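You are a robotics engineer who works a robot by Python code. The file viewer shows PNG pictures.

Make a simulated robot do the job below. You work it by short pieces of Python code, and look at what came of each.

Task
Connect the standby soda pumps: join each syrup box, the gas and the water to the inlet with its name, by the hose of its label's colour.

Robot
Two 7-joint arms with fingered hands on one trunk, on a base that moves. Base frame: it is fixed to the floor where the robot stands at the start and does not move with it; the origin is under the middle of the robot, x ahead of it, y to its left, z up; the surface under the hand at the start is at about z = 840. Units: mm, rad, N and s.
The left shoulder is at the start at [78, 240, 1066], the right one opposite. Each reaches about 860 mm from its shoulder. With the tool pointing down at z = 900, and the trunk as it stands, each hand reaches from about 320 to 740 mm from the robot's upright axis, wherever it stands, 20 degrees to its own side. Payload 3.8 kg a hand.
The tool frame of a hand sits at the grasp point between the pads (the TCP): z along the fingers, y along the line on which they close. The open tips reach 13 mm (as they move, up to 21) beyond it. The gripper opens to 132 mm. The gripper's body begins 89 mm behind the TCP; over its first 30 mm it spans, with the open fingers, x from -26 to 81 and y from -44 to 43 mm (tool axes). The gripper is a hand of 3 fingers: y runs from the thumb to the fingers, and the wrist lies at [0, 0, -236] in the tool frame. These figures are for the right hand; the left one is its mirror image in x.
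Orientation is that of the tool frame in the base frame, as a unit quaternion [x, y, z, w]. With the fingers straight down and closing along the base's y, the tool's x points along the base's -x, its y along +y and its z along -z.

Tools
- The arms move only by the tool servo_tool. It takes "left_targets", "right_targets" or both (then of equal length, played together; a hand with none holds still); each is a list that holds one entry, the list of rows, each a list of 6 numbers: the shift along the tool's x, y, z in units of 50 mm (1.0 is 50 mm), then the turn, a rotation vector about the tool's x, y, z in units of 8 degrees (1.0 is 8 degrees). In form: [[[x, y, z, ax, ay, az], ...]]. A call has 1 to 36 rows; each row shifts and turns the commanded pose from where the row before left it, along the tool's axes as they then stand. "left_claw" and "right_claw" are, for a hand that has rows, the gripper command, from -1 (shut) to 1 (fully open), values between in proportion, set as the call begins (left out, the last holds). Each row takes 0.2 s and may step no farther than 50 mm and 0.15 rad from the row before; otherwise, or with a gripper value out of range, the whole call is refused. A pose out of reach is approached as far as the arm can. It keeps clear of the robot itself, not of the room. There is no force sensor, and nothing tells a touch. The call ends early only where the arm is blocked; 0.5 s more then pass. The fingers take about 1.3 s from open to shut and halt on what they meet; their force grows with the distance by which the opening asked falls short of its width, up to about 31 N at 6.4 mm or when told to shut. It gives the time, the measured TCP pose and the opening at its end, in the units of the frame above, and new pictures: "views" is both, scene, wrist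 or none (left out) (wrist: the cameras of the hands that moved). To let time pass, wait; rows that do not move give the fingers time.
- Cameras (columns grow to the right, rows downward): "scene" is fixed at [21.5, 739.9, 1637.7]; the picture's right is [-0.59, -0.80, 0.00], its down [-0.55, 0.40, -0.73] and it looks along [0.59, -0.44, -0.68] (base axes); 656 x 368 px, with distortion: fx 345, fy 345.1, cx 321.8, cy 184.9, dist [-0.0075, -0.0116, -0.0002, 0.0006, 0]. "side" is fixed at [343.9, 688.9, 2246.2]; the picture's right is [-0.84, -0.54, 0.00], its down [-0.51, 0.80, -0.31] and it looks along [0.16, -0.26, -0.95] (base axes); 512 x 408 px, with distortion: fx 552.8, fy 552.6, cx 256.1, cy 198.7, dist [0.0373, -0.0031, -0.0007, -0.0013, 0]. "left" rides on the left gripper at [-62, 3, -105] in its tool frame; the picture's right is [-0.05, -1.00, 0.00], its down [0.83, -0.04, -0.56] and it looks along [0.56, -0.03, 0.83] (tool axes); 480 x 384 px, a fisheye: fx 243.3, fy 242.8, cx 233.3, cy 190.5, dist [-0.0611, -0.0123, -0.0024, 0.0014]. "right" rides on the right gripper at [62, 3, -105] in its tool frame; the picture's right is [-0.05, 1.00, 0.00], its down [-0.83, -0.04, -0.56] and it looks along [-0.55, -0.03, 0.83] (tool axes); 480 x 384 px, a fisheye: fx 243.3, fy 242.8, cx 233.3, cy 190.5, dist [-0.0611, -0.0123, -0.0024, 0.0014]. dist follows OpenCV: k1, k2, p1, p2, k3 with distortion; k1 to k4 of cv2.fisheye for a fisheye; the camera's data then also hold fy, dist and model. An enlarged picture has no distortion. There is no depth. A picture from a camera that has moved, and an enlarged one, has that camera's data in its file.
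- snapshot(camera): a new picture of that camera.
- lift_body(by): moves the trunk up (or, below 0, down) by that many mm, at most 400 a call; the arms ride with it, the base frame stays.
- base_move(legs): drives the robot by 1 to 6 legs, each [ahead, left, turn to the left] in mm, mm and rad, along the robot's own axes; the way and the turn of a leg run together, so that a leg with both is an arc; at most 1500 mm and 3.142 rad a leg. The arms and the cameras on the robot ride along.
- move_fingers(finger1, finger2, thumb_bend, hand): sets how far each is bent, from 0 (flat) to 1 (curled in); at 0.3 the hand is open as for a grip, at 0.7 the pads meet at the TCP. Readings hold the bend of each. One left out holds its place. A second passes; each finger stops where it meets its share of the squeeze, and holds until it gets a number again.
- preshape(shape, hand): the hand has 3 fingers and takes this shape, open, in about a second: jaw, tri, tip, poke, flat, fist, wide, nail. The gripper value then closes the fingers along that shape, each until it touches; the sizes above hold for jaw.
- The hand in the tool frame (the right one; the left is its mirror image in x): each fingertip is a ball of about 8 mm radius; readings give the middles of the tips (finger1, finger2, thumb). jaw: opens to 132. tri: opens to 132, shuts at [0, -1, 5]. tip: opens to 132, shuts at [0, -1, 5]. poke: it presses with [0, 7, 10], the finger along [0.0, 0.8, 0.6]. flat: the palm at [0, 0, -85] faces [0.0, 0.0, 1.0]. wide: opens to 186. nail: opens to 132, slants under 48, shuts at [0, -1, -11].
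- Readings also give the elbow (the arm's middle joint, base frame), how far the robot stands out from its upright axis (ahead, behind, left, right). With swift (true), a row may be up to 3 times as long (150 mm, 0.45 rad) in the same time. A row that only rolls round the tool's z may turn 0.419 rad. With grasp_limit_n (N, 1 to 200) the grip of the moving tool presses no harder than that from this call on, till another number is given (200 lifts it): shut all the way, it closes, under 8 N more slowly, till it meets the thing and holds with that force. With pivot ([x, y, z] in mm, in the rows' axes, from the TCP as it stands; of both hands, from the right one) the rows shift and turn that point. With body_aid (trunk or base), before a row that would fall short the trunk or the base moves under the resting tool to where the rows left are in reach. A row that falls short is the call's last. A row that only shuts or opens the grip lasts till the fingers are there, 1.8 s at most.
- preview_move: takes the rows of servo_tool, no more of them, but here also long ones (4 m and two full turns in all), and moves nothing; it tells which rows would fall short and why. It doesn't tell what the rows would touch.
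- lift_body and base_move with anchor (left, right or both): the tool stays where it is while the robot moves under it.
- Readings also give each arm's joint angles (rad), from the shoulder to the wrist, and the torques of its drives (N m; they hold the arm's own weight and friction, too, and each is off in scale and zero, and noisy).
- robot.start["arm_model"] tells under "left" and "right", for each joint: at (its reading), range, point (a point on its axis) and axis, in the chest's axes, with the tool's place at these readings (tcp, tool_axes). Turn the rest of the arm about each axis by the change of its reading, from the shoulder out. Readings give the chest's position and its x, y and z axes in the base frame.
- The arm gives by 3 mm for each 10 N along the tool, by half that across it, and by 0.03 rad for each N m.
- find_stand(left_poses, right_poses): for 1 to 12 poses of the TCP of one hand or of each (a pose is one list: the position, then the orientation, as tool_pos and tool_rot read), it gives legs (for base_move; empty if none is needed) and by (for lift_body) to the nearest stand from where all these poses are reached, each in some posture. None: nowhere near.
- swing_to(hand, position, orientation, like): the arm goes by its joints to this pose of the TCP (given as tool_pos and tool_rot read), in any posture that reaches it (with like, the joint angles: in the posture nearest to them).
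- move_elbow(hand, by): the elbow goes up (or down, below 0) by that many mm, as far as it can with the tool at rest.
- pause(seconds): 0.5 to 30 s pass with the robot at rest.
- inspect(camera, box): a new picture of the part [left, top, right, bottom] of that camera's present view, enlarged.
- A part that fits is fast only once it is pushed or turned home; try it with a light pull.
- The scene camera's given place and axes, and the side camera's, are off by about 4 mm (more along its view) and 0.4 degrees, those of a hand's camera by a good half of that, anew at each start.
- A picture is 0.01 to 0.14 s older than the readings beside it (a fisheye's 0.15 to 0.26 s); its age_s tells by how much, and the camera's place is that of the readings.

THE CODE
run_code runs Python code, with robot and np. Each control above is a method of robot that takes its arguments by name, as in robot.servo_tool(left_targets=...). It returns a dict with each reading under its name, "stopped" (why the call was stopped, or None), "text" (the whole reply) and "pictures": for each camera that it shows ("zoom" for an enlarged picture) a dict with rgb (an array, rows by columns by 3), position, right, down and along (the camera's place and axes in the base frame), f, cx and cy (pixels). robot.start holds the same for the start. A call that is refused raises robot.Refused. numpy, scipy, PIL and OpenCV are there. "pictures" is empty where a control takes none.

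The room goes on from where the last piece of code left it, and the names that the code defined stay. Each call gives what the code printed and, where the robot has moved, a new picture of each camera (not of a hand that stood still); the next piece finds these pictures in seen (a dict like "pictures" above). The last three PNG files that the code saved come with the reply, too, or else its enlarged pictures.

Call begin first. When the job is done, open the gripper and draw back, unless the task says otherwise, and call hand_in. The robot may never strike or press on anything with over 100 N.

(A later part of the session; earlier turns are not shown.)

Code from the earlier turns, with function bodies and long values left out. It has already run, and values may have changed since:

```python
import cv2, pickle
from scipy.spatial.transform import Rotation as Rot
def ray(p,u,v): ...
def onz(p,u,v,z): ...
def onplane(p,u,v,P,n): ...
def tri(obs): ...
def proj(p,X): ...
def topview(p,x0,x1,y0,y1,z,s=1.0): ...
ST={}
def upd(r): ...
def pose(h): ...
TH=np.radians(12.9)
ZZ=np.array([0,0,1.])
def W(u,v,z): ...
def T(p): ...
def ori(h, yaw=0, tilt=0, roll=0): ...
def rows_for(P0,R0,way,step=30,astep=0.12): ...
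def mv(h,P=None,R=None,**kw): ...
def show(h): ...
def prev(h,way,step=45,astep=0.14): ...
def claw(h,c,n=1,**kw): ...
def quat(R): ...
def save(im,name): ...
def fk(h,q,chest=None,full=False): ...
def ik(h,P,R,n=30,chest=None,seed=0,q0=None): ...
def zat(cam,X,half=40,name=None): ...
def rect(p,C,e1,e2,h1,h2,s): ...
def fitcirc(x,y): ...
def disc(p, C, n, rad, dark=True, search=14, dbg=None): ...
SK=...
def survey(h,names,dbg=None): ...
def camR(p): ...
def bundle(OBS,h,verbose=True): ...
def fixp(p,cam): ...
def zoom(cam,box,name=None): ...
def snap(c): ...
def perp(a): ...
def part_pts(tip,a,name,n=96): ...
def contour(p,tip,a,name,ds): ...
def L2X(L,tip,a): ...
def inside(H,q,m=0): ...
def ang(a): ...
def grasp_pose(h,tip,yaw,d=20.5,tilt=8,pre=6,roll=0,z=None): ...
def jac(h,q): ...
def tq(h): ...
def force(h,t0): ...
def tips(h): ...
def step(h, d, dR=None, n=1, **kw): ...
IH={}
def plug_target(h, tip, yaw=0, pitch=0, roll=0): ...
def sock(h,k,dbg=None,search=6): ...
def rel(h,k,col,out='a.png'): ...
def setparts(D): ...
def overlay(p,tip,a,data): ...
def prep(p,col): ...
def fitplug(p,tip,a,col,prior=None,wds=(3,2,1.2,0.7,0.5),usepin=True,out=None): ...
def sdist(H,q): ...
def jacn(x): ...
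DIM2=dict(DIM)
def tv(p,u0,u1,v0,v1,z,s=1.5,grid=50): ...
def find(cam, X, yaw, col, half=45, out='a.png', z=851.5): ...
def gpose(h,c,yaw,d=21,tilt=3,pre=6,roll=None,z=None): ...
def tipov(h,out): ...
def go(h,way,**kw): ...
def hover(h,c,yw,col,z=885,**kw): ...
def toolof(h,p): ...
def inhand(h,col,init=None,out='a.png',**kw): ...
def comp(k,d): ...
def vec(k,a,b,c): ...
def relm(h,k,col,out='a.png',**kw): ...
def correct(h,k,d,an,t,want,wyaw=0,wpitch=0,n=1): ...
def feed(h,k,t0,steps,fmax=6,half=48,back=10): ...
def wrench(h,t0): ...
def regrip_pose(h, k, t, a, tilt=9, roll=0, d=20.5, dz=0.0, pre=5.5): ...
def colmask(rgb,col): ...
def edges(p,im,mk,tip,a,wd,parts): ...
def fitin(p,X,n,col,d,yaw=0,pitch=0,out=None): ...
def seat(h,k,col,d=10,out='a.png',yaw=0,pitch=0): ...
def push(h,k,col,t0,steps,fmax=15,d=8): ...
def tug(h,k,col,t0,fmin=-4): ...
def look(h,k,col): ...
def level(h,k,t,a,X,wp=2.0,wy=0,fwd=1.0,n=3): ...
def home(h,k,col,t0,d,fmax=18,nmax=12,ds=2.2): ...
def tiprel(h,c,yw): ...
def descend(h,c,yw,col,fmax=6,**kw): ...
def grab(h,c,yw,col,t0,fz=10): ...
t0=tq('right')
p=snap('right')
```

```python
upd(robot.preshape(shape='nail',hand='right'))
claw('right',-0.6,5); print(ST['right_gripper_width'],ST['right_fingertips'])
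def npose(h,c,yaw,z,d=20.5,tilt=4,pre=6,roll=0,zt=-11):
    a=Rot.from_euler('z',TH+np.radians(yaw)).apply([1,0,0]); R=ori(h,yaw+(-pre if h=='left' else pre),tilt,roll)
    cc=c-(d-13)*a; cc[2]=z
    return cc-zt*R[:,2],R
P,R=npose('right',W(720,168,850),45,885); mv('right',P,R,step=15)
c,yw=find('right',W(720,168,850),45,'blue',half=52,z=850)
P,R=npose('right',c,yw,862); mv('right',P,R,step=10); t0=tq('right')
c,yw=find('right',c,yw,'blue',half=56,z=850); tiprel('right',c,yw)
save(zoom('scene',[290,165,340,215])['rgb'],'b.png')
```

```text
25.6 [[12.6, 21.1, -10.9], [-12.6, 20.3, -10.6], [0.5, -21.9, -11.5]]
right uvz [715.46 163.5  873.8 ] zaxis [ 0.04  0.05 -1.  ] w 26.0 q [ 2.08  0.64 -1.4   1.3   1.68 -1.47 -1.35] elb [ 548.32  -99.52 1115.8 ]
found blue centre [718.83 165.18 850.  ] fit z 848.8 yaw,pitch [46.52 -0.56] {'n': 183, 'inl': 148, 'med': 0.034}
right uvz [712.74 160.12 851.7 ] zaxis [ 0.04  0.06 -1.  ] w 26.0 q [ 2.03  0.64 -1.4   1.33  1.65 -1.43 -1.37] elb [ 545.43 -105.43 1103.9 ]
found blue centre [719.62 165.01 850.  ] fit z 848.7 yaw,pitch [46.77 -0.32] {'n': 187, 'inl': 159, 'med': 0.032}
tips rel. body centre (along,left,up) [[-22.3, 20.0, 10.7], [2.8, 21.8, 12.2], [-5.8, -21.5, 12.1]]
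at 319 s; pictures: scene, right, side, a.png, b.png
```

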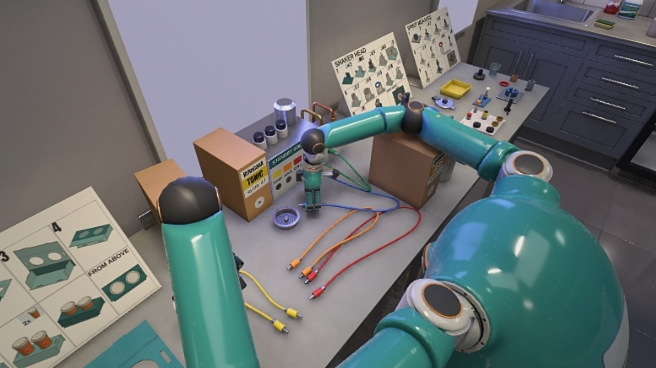

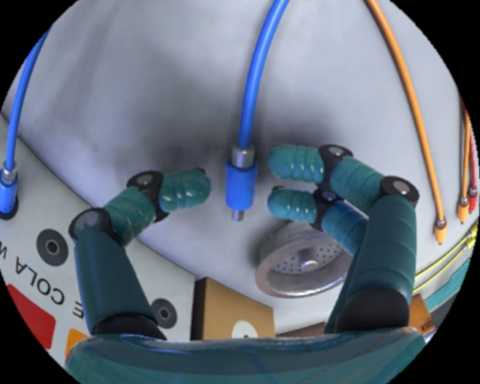

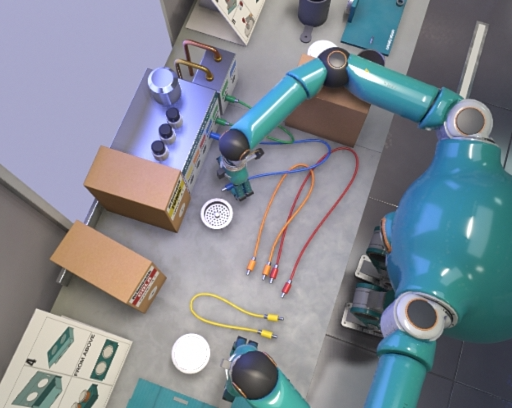

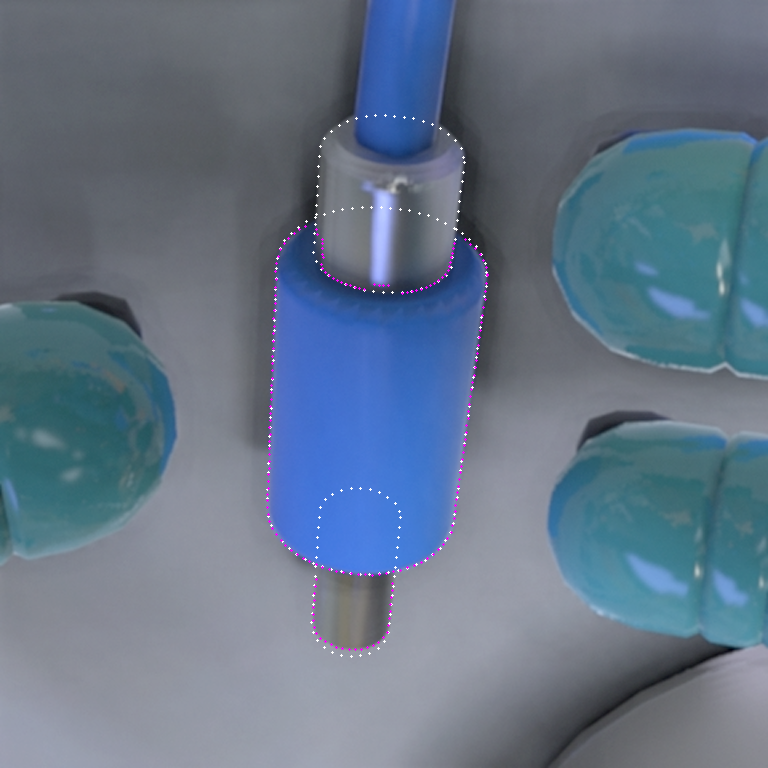

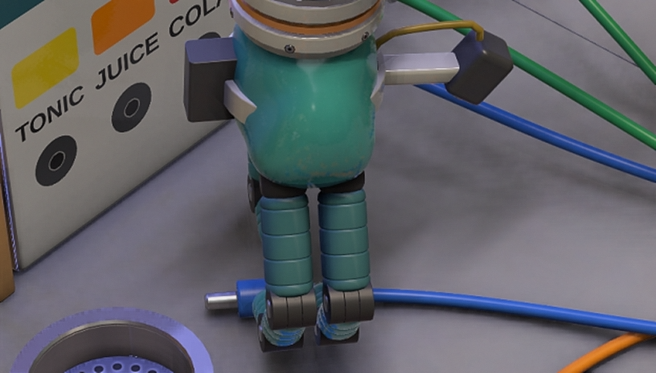

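```python
ps=zoom('scene',[290,165,340,215]); P,R=pose('right')
ref=R.T@(onplane(ps,483,72,P+R[:,1]*3,R[:,1])-P); print('camera body seen at',ref)
for n,(u,v,y) in dict(topfront=(185,42,14),botfront=(190,121,14),botback=(236,120,14),palmlow=(250,170,25),tipf=(283,345,38),pin=(206,302,-3)).items():
    print(n,R.T@(onplane(ps,u,v,P+R[:,1]*y,R[:,1])-P))
a=Rot.from_euler('z',TH+np.radians(yw)).apply([1,0,0])
step('right',1.5*a+[0,0,-6])
for i in range(8):
    step('right',[0,0,-1.3]); F=force('right',t0); print(T(pose('right')[0]),tips('right')[:,2],F)
    if F[2]<-4: break
claw('right',-1,4,grasp_limit_n=12); print(ST['right_gripper_width'],ST['right_fingertips'],force('right',t0))
P,R=pose('right'); inhand('right','blue',(R.T@(c+27*a-P),R.T@a),'b.png')
step('right',[0,0,24],n=3); inhand('right','blue'); print(ST['right_fingertips'])
```

```text
camera body seen at [  72.09    3.   -111.05]
topfront [ -51.17   14.   -148.08]
botfront [ -48.35   14.   -107.82]
botback [ -30.11   14.   -106.31]
palmlow [-25.79  25.   -89.22]
tipf [-10.79  38.    -1.06]
pin [-36.17  -3.    11.28]
[714.97 162.28 845.  ] [855.01 856.55 856.37] [ 0.74  0.48 -0.69]
[714.97 162.69 842.8 ] [852.81 854.35 854.17] [ 0.42  0.38 -0.2 ]
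[715.8  162.29 841.6 ] [851.61 853.15 852.97] [ 0.47  0.4  -0.34]
[715.1  161.94 841.3 ] [851.31 852.85 852.67] [ 0.44  0.55 -0.69]
[714.74 161.72 839.8 ] [849.81 851.35 851.17] [ 0.45  0.5  -0.22]
[714.27 162.34 838.7 ] [848.71 850.25 850.07] [ 0.32  0.4  -0.26]
[716.95 161.52 837.6 ] [847.5  849.1  849.05] [ 0.88  1.83 -7.82]
10.0 [[11.6, 11.3, -10.6], [-12.3, 13.3, -11.7], [-0.7, -14.1, -12.4]] [ 0.21  1.85 -8.94]
tip tool [-32.83  -5.14  -9.48] yaw,pitch tool [-4.98  6.13] | world [740.51 183.26 849.89] [47.76 -1.88] {'n': 139, 'inl': 111, 'med': 0.04} w 10.0
tip tool [-33.16  -5.    -9.31] yaw,pitch tool [-4.83  5.33] | world [739.97 185.12 871.23] [47.83 -1.15] {'n': 139, 'inl': 108, 'med': 0.036} w 10.0
[[11.6, 11.3, -10.6], [-12.3, 13.3, -11.7], [-0.7, -14.1, -12.4]]
at 325 s; pictures: scene, right, side, b.png, a.png
```

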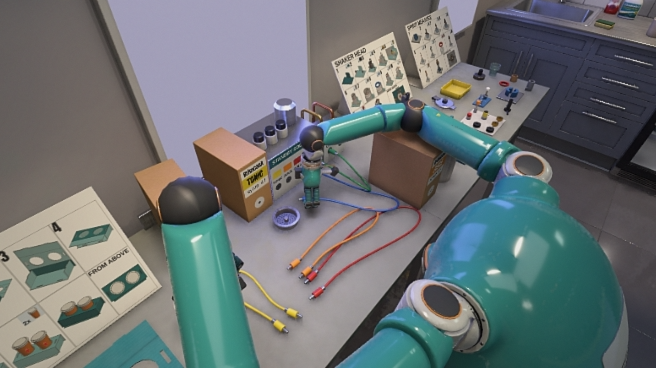

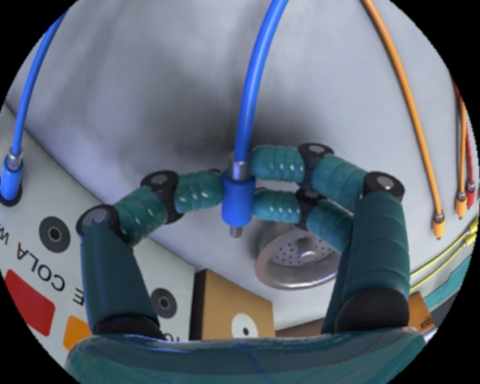

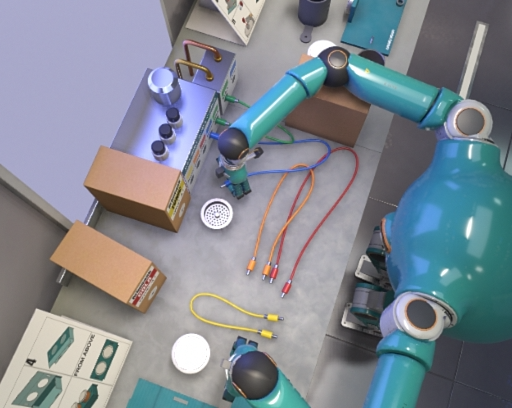

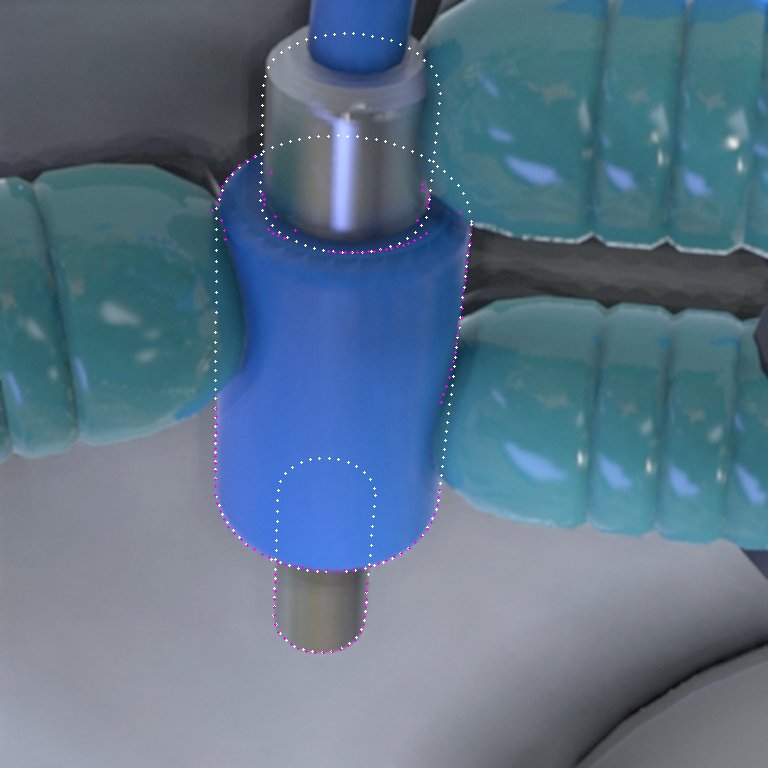

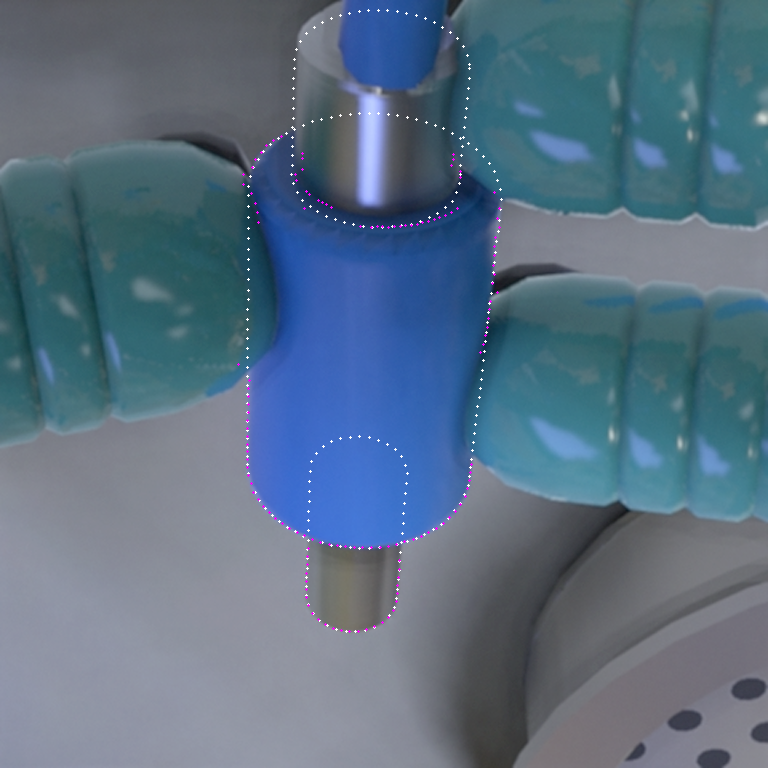

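```python
go('right',[plug_target('right',W(745,150,930),38),plug_target('right',W(770,50,975),15)],step=16,astep=0.1)
inhand('right','blue',out='c.png')
if ST['right_gripper_width']>8:
    go('right',[plug_target('right',W(785,-40,965),3),plug_target('right',W(792,-105,935),0),plug_target('right',SK['swater']+W(-8,0,1),0,0)],step=16,astep=0.1)
    t0=tq('right')
    d,an,t,X,f=look('right','swater','blue')
```

```text
right uvz [740.47  42.46 960.8 ] zaxis [ 0.09  0.02 -1.  ] w 9.7 q [ 2.16  0.93 -1.38  1.38  1.75 -1.58 -0.99] elb [ 522.9  -181.42 1166.9 ]
tip tool [-34.44  -5.77 -10.27] yaw,pitch tool [-5.84 -2.42] | world [775.04  49.94 974.83] [14.14  7.56] {'n': 119, 'inl': 93, 'med': 0.061} w 9.7
right uvz [ 767.09 -113.62  882.8 ] zaxis [-0.04  0.   -1.  ] w 9.8 q [ 1.97  1.06 -1.41  1.14  1.75 -1.58 -1.16] elb [ 507.85 -233.68 1119.9 ]
tip tool [-33.34  -5.56  -8.81] yaw,pitch tool [-5.08  4.09] | world [ 801.79 -115.06  890.6 ] [ 0.83 -6.61] {'n': 142, 'inl': 104, 'med': 0.039} w 9.8
  socket swater [ 813.15 -118.07  886.06] r 12.1 n 106 | tip-socket [-11.36   3.01   4.54] yaw,pitch [ 0.83 -6.61]
at 331 s; pictures: scene, right, side, c.png, b.png, a.png
```

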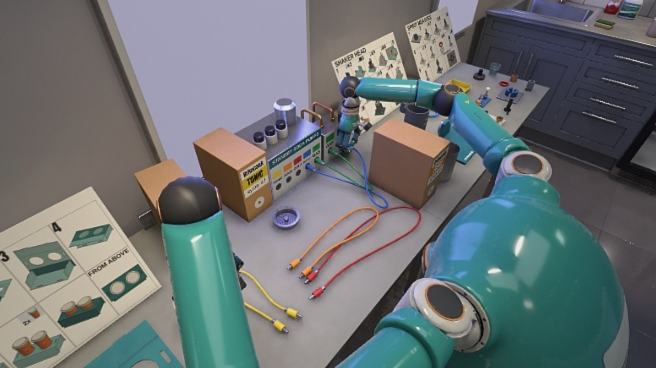

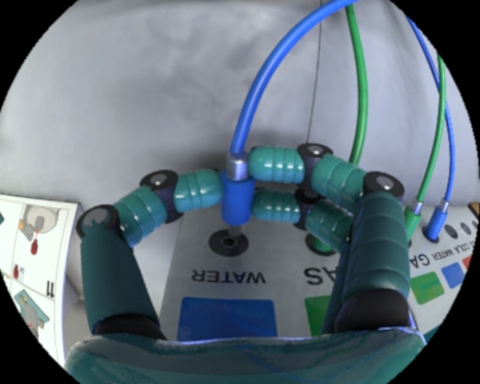

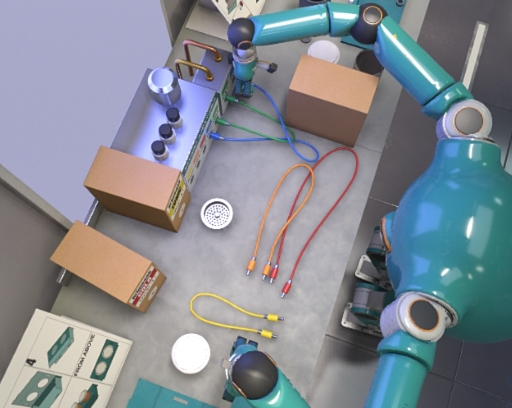

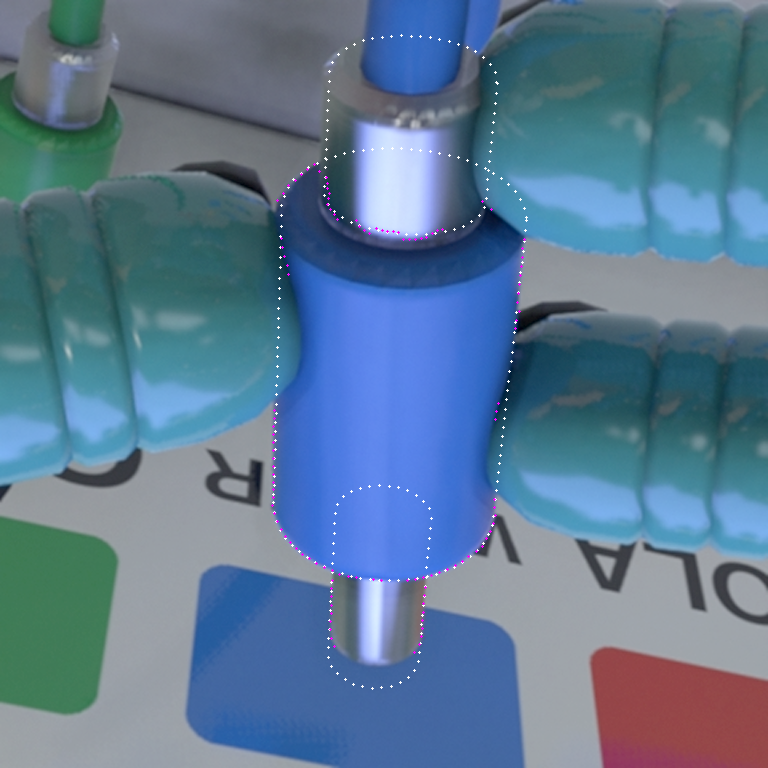

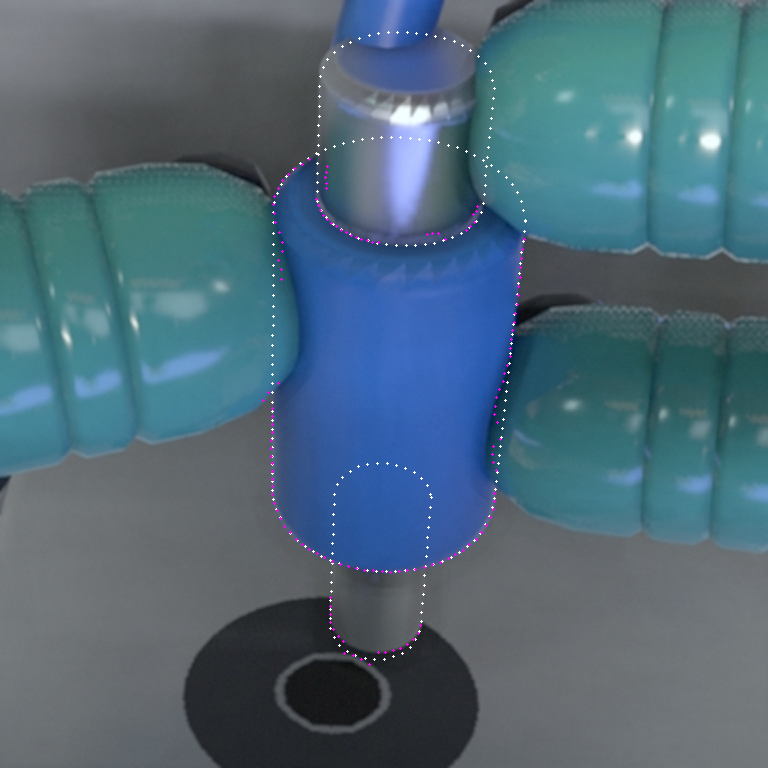

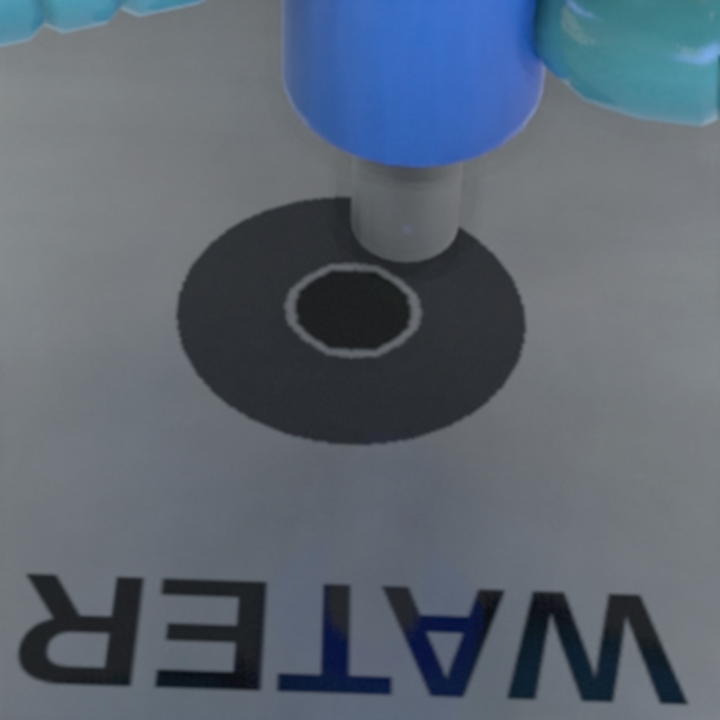

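```python
correct('right','swater',d,an,t,(-4.5,0,0),0,0.5,n=2)
d,an,t,X,f=look('right','swater','blue')
```

```text
tip tool [-33.47  -5.71  -9.76] yaw,pitch tool [-5.4   0.76] | world [ 809.07 -118.55  885.52] [-0.5   3.77] {'n': 154, 'inl': 92, 'med': 0.079} w 9.8
  socket swater [ 812.75 -116.51  887.87] r 12.15 n 108 | tip-socket [-3.68 -2.04 -2.35] yaw,pitch [-0.5   3.77]
at 332 s; pictures: scene, right, side, b.png, a.png
```

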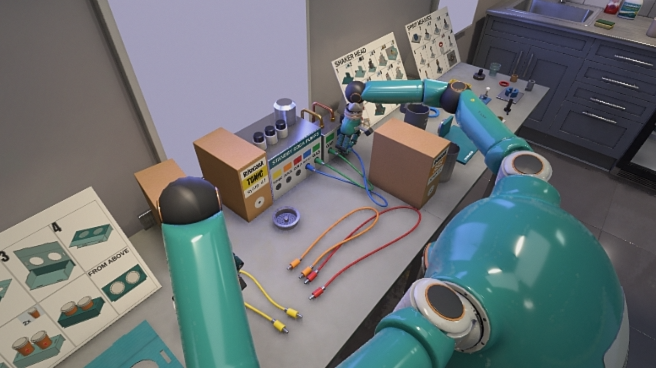

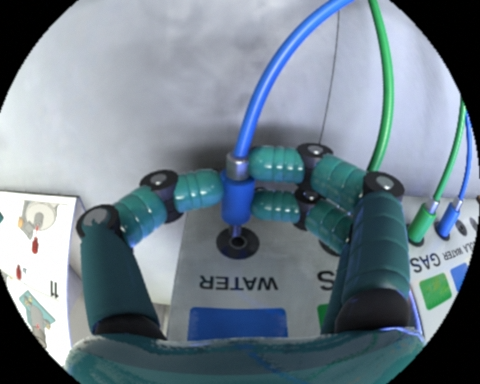

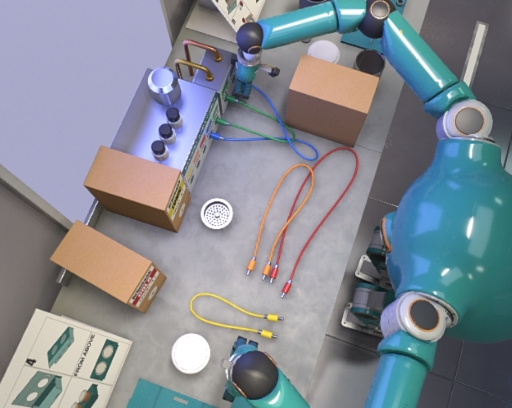

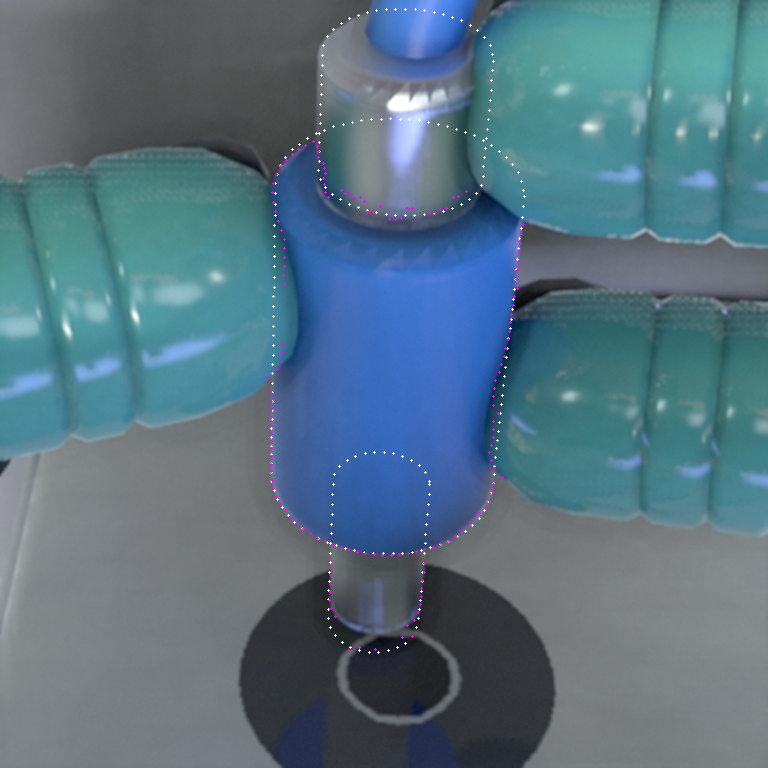

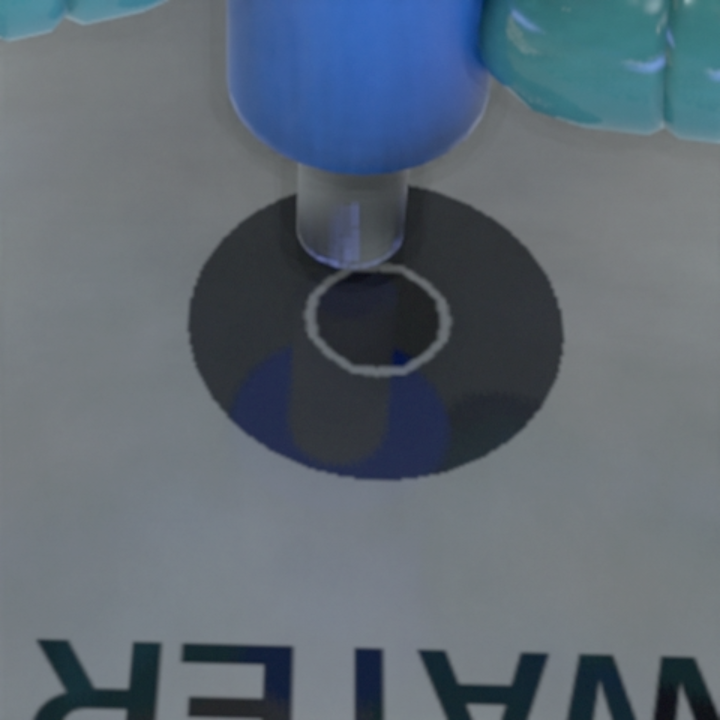

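```python
DIM2.update(Lp=13.9); setparts(DIM2)
def tipscore(p,t,a,col):
    im,mk=prep(p,col); data=edges(p,im,mk,t,a,0.5,['body','fer','pin']); sc_=0
    for _,L,nr,q,sc,k in data:
        r=((proj(p,L2X(L,t,a))-q)*nr).sum(1)/sc; w=np.where((k=='pin')&(L[:,0]<1.5),3.0,1.0)
        sc_+=float((w*np.exp(-0.5*(r/0.12)**2)).sum())
    return sc_
def inhand(h,col,init=None,out='a.png',dps=(-6,-3,0,3,6)):
    P,R=pose(h); fx=1 if h=='left' else -1
    tl,al=init if init is not None else IH.get(h)
    p=zat(h,P+R@(tl-24*al),54,'ih'); P,R=toolof(h,p); t0_,a0=P+R@tl,R@al
    t1,a1,i=fitplug(p,t0_,a0,col,prior=(0.3,20),wds=(3,1.5,0.8),usepin=False); res=[]
    for dp in dps:
        e1,e2=perp(a1); aa=a1+np.tan(np.radians(dp))*e2; aa/=np.linalg.norm(aa); c=t1-14*a1
        t,a,i=fitplug(p,c+14*aa,aa,col,prior=(0.1,40),wds=(0.9,0.6))
        t,a,i=fitplug(p,t,a,col,prior=(0.05,3),wds=(0.5,0.4))
        res.append((tipscore(p,t,a,col)-0.4*abs(np.degrees((a-a0)@e2)),t,a))
    sc_,t,a=max(res,key=lambda r:r[0])
    t,a,i=fitplug(p,t,a,col,prior=(0.3,30),wds=(0.4,),out=out)
    IH[h]=(R.T@(t-P),R.T@a)
    print('tip tool',IH[h][0],'yaw,pitch tool',np.degrees([np.arctan2(IH[h][1][1],fx*IH[h][1][0]),np.arcsin(IH[h][1][2])]),'| world',T(t),ang(a),i,'w',ST[h+'_gripper_width'],[(round(r[0]),round(float(ang(r[2])[1]),1)) for r in res])
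    return t,a
y,pp=np.radians([-5,4.7]); IH['right']=(np.array([-33.2,-5.5,-9.0]),np.array([-np.cos(y)*np.cos(pp),np.sin(y)*np.cos(pp),np.sin(pp)]))
d,an,t,X,f=look('right','swater','blue')
```

```text
tip tool [-33.31  -5.65  -8.51] yaw,pitch tool [-5.17  4.5 ] | world [ 809.01 -118.5   884.26] [-0.28  0.03] {'n': 154, 'inl': 122, 'med': 0.063} w 9.8 [(86, 3.8), (89, 3.4), (115, 0.0), (102, -1.9), (70, -4.7)]
  socket swater [ 812.74 -116.51  887.87] r 12.15 n 108 | tip-socket [-3.73 -1.99 -3.61] yaw,pitch [-0.28  0.03]
at 332 s; pictures: b.png, a.png
```

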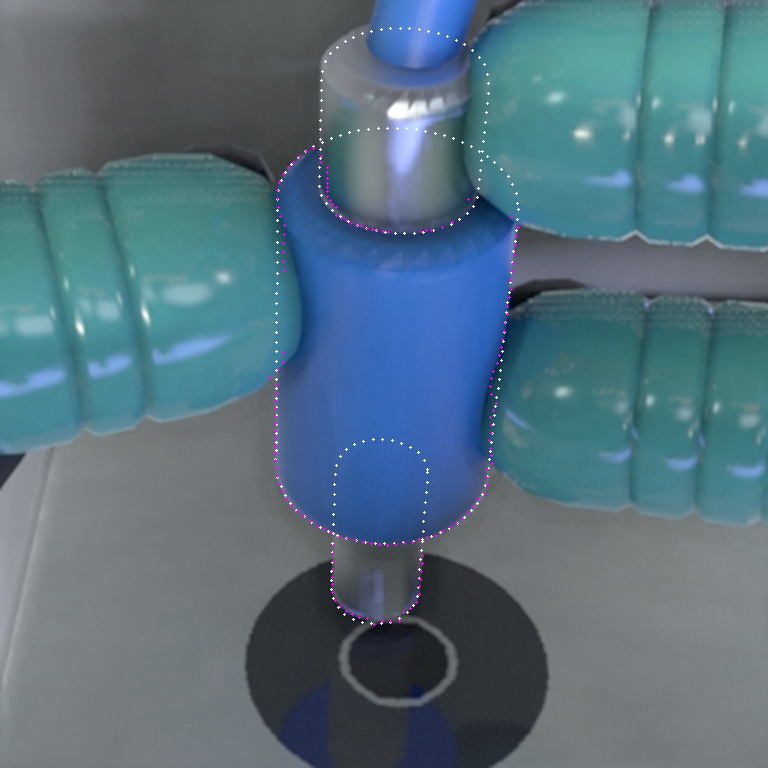

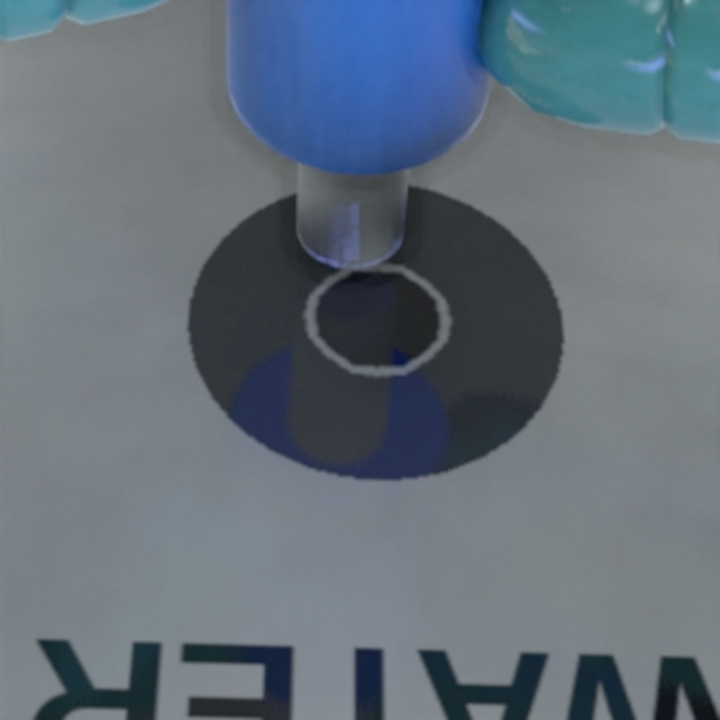

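```python
step('right',W(1.0,1.6,4.0))
d,an,t,X,f=look('right','swater','blue')
```

```text
tip tool [-33.08  -5.6   -8.6 ] yaw,pitch tool [-5.07  4.9 ] | world [ 809.67 -118.13  889.66] [-0.2  -0.42] {'n': 139, 'inl': 116, 'med': 0.052} w 9.8 [(76, 6.4), (81, 4.0), (116, -0.4), (107, -1.8), (101, -2.4)]
  socket swater [ 812.51 -116.72  892.58] r 12.17 n 107 | tip-socket [-2.84 -1.41 -2.92] yaw,pitch [-0.2  -0.42]
at 333 s; pictures: scene, right, side, b.png, a.png
```

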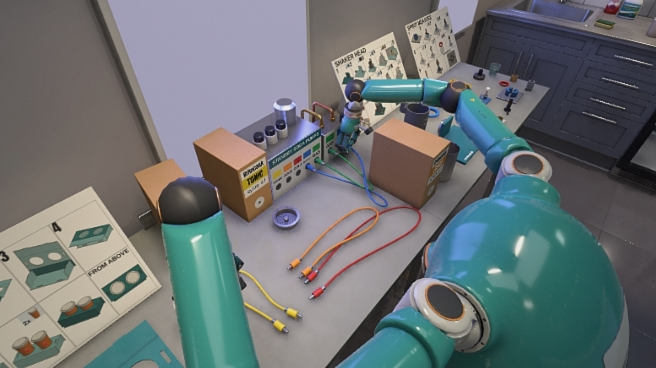

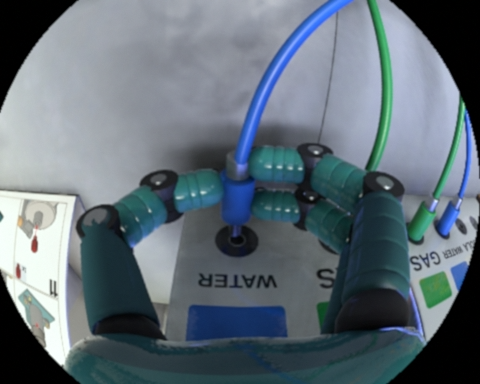

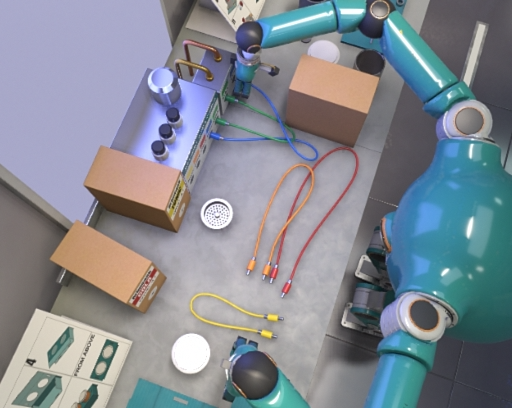

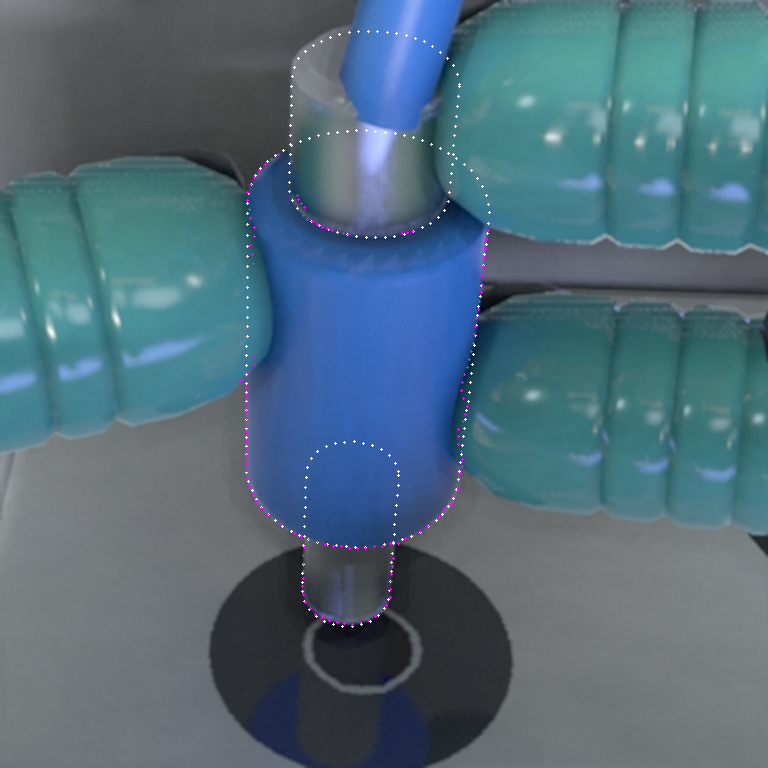

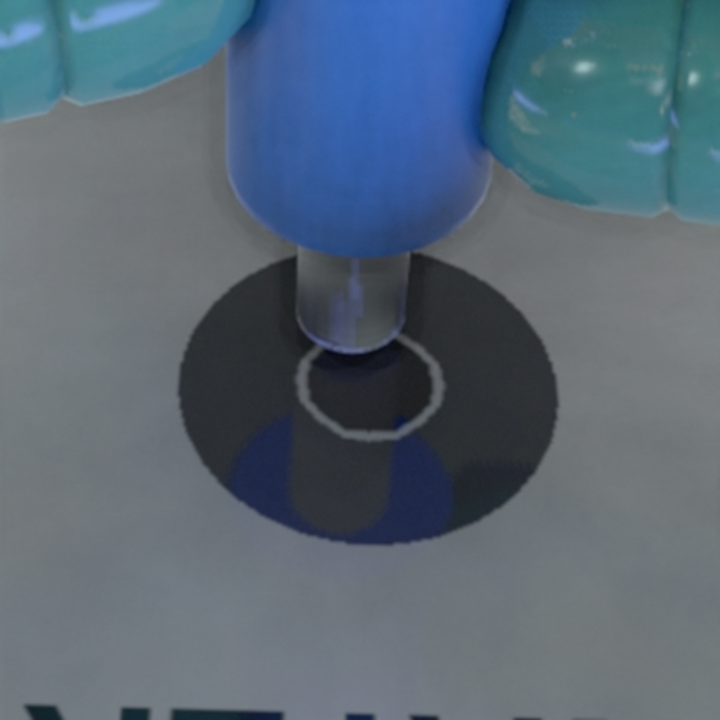

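```python
def settle(): upd(robot.pause(seconds=0.5))
_look0=look
def look(h,k,col): settle(); return _look0(h,k,col)
d,an,t,X,f=look('right','swater','blue')
```

```text
tip tool [-33.74  -5.68  -7.41] yaw,pitch tool [-5.15  6.41] | world [ 810.32 -118.05  888.5 ] [-0.27 -1.95] {'n': 153, 'inl': 106, 'med': 0.066} w 9.8 [(84, 6.1), (85, 5.5), (107, -0.2), (108, -1.9), (104, -2.2)]
  socket swater [ 811.57 -117.25  890.09] r 12.29 n 99 | tip-socket [-1.25 -0.81 -1.59] yaw,pitch [-0.27 -1.95]
at 333 s; pictures: scene, side, b.png, a.png
```

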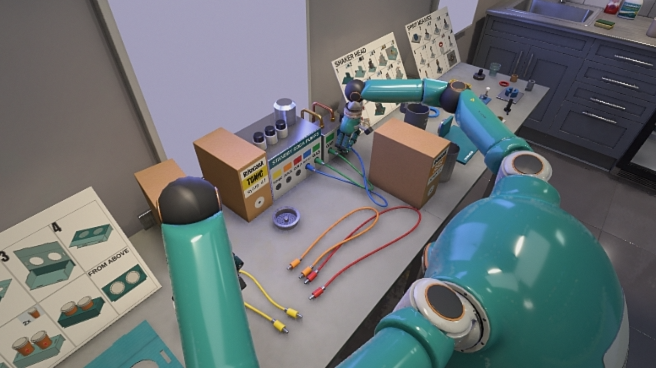

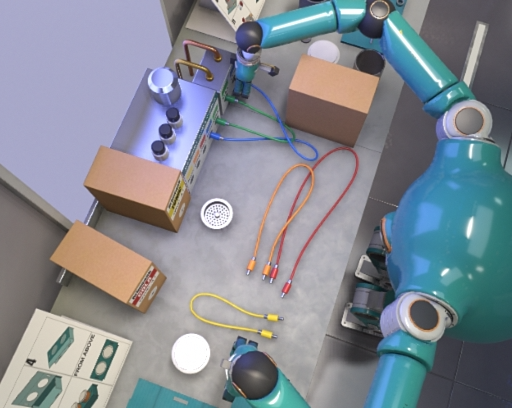

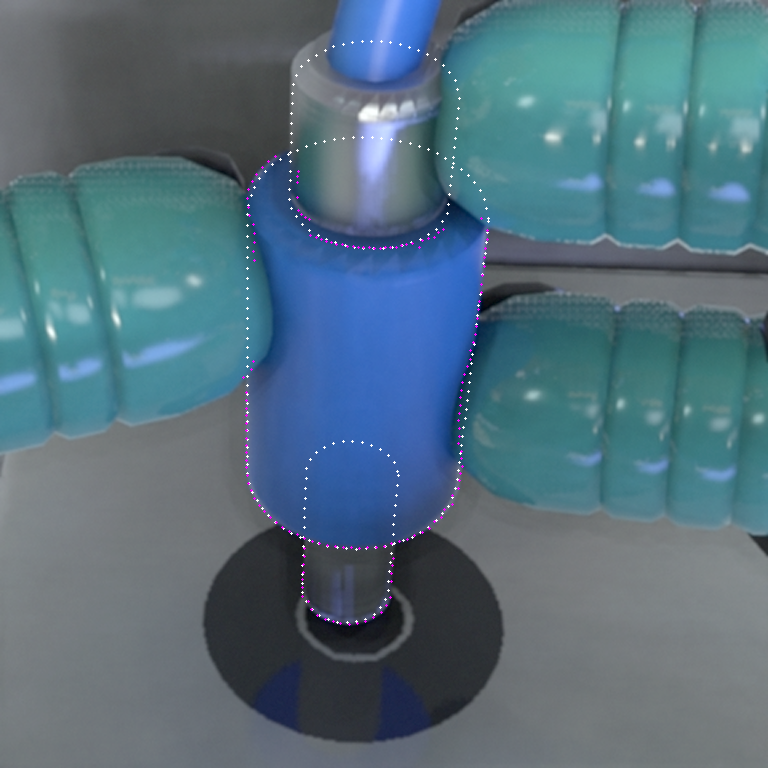

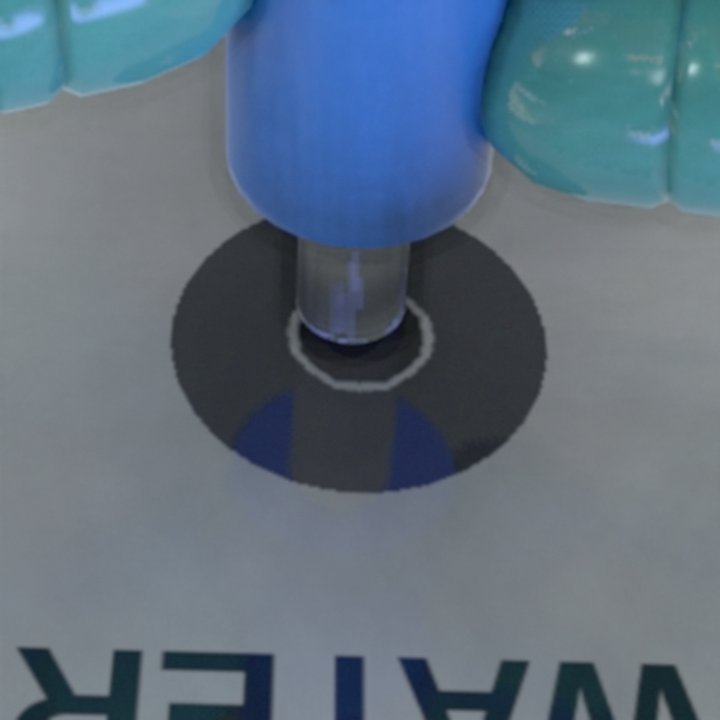

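```python
def feed(h,k,t0,steps,fmax=6,half=48,back=10):
    ims=[]
    for s_ in steps:
        step(h,vec(k,*s_)); F=comp(k,W(*force(h,t0))); print(T(pose(h)[0]),'F',F,'w',ST[h+'_gripper_width'])
        if F[0]>fmax: break
    settle(); return F
_seat0=seat
def seat(h,k,col,d=10,**kw): settle(); return _seat0(h,k,col,d,**kw)
SK['swater']=W(812.3,-117,889.5)
t0=tq('right')
F=feed('right','swater',t0,[(0,0.7,1.3),(2.5,0,0),(2.5,0,0),(2,0,0)],fmax=4.5)
t,a,X=seat('right','swater','blue',5)
```

```text
[ 777.42 -113.32  880.1 ] F [-0.21 -0.1   0.43] w 9.8
[ 778.04 -113.77  879.5 ] F [-0.21  0.07  0.16] w 9.8
[ 780.47 -112.99  879.9 ] F [ 2.16  0.29 -0.36] w 9.8
[ 782.75 -114.23  878.6 ] F [ 3.79  0.54 -0.21] w 9.8
seat swater X [ 811.53 -117.85  891.52] (12.29, 89) DEPTH,yaw,pitch,off [ 5.98 -2.48  6.5  -0.24  0.06] {'n': 123, 'inl': 68}
   fingertips rel. body centre (in,left,up) [[-21.8, 13.1, 1.4], [2.5, 15.3, 3.6], [-7.4, -12.5, 3.7]]
at 336 s; pictures: scene, right, side, a.png
```

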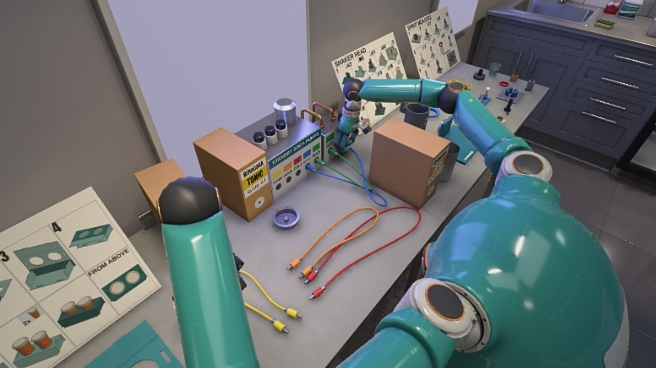

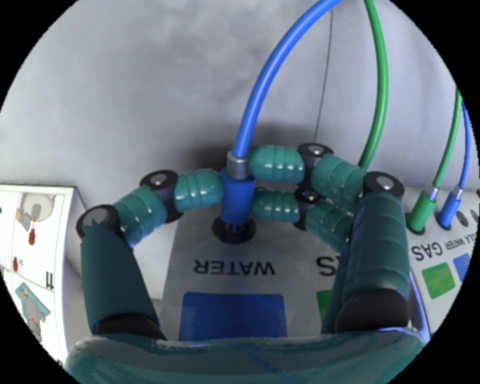

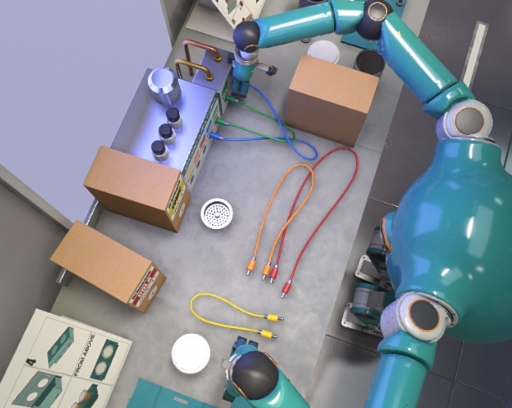

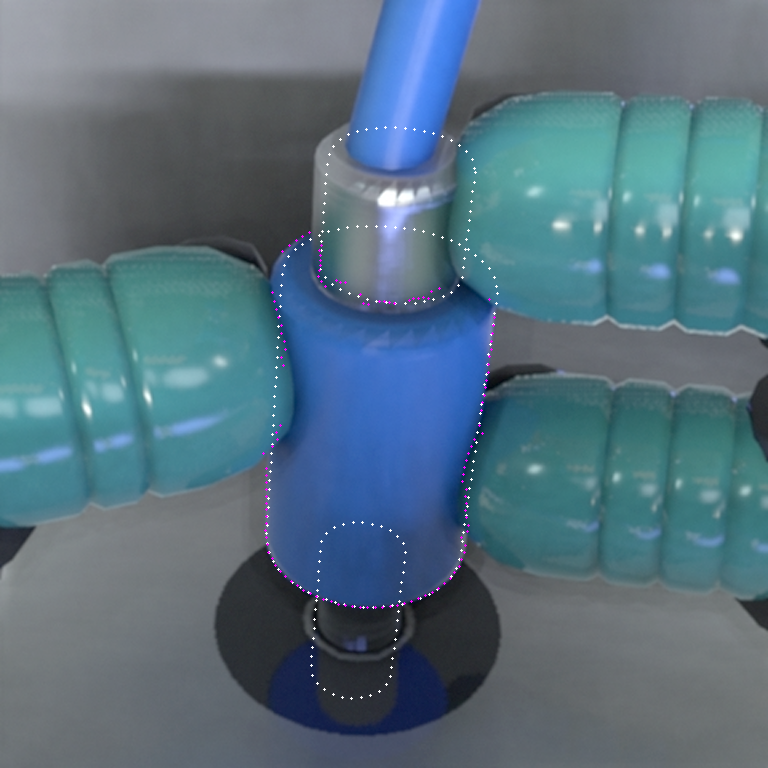

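```python
claw('right',-1,2,grasp_limit_n=200); print(ST['right_gripper_width'],force('right',t0))
t,a,X=home('right','swater','blue',t0,13,nmax=10)
print(wrench('right',t0))
```

```text
8.7 [3.59 0.76 0.23]
[ 784.94 -114.53  879.8 ] F [3.17 1.06 0.25] w 8.5
[ 786.57 -113.67  879.4 ] F [5.02 0.54 0.54] w 8.4
[ 786.07 -113.66  880.  ] F [7.82 0.51 1.5 ] w 8.4
[ 788.06 -113.91  880.3 ] F [10.94  0.71  0.03] w 8.4
[ 791.61 -114.52  880.8 ] F [9.98 0.03 1.07] w 8.5
[ 792.68 -114.35  879.5 ] F [13.25  0.04 -0.  ] w 8.5
[ 792.68 -114.35  879.6 ] F [12.97 -0.1   2.05] w 8.5
[ 792.87 -114.4   879.6 ] F [16.61 -0.24  1.15] w 8.5
[ 792.99 -114.32  879.6 ] F [19.44  0.63  0.79] w 8.5
seat swater X [ 812.75 -116.63  890.89] (12.14, 65) DEPTH,yaw,pitch,off [14.05 -1.07 -1.73 -0.1  -0.02] {'n': 127, 'inl': 74}
   fingertips rel. body centre (in,left,up) [[-18.5, 11.9, 0.2], [4.9, 15.7, 1.2], [-4.9, -11.7, 2.2]]
(array([16.94,  0.18,  0.33]), array([ 0.18, -0.59,  0.06]))
at 342 s; pictures: scene, right, side, a.png
```

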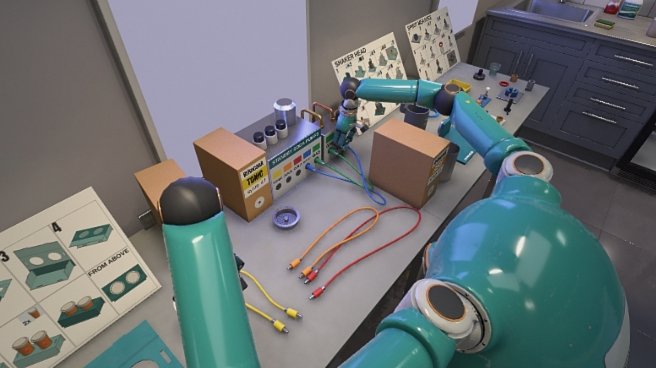

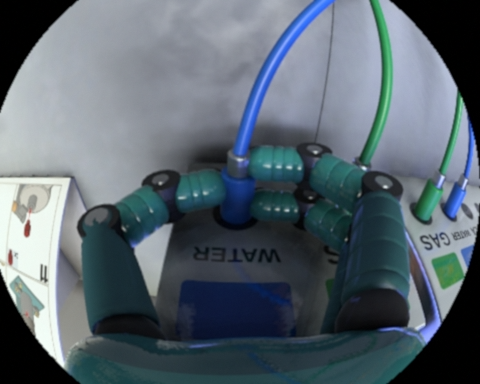

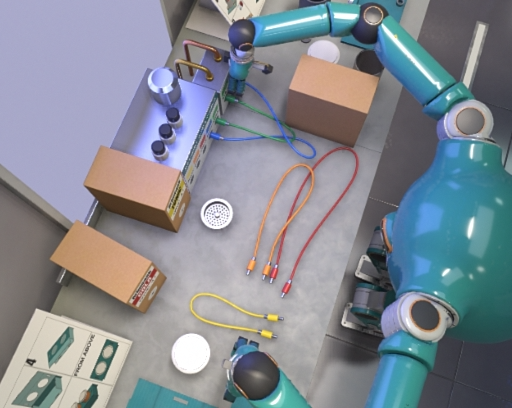

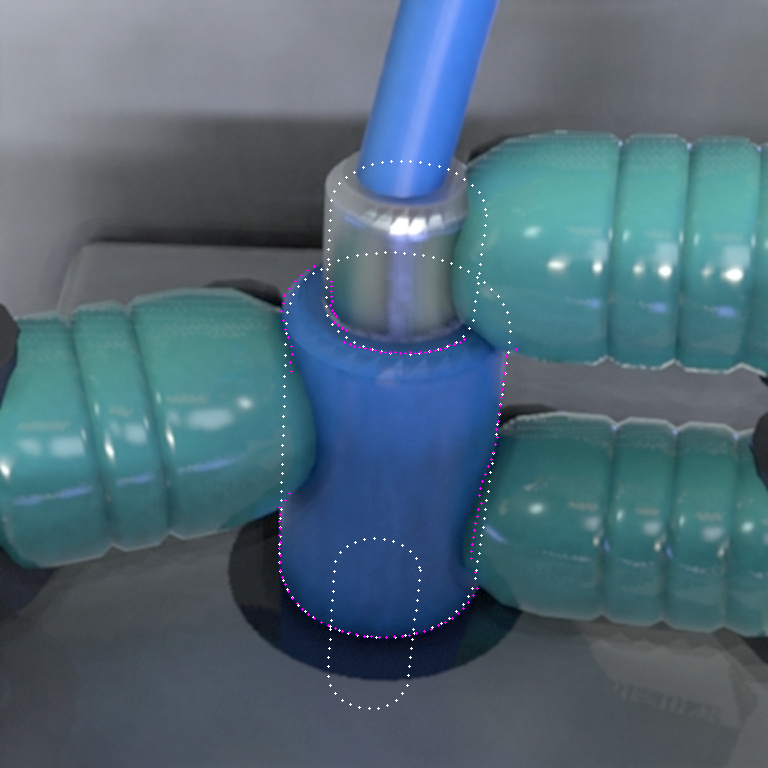

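```python
tug('right','swater','blue',t0)
step('right',vec('swater',-8,0,38),n=3)
t,a,X=seat('right','swater','blue',13,out='c.png')
go('right',[(W(745,-100,990),ori('right',0,8)),(W(700,-20,1090),ori('right',0,0))])
upd(robot.preshape(shape='jaw',hand='right'))
mv('right',W(680,10,1090),ori('right',0,-5)); settle()
save(tv(snap('right'),400,830,-230,250,848,2),'a.png')
save(zoom('scene',[290,125,430,235])['rgb'],'b.png')
```

```text
tug [ 792.7  -114.25  879.6 ] [11.38  0.27  1.44]
  tug [ 792.48 -114.31  879.7 ] [6.92 0.25 1.69]
  tug [ 792.36 -114.38  880.  ] [ 0.94 -0.31  2.72]
  tug [ 792.17 -114.34  880.1 ] [-4.14  1.29  2.71]
seat swater X [ 812.16 -116.53  890.99] (12.22, 69) DEPTH,yaw,pitch,off [15.05 -1.98  7.63 -0.02  0.06] {'n': 110, 'inl': 69}
   fingertips rel. body centre (in,left,up) [[-21.3, 11.8, 0.6], [2.7, 15.5, 3.5], [-7.2, -11.8, 4.4]]
seat swater X [ 811.33 -118.39  890.8 ] (12.33, 89) DEPTH,yaw,pitch,off [14.18 -0.93  1.56  0.13  0.15] {'n': 146, 'inl': 84}
   fingertips rel. body centre (in,left,up) [[-28.3, 21.0, 38.6], [-4.5, 23.9, 40.5], [-12.8, -18.7, 41.6]]
right uvz [ 697.74  -19.56 1091.5 ] zaxis [ 0. -0. -1.] w 24.5 q [ 2.37  1.05 -1.37  1.3   1.92 -1.87 -0.75] elb [ 489.1  -208.04 1233.  ]
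right uvz [ 680.54   10.13 1089.9 ] zaxis [-0.09  0.   -1.  ] w 131.8 q [ 2.43  0.99 -1.45  1.26  2.04 -1.89 -0.71] elb [ 491.59 -183.27 1235.2 ]
at 352 s; pictures: scene, right, side, c.png, a.png, b.png
```

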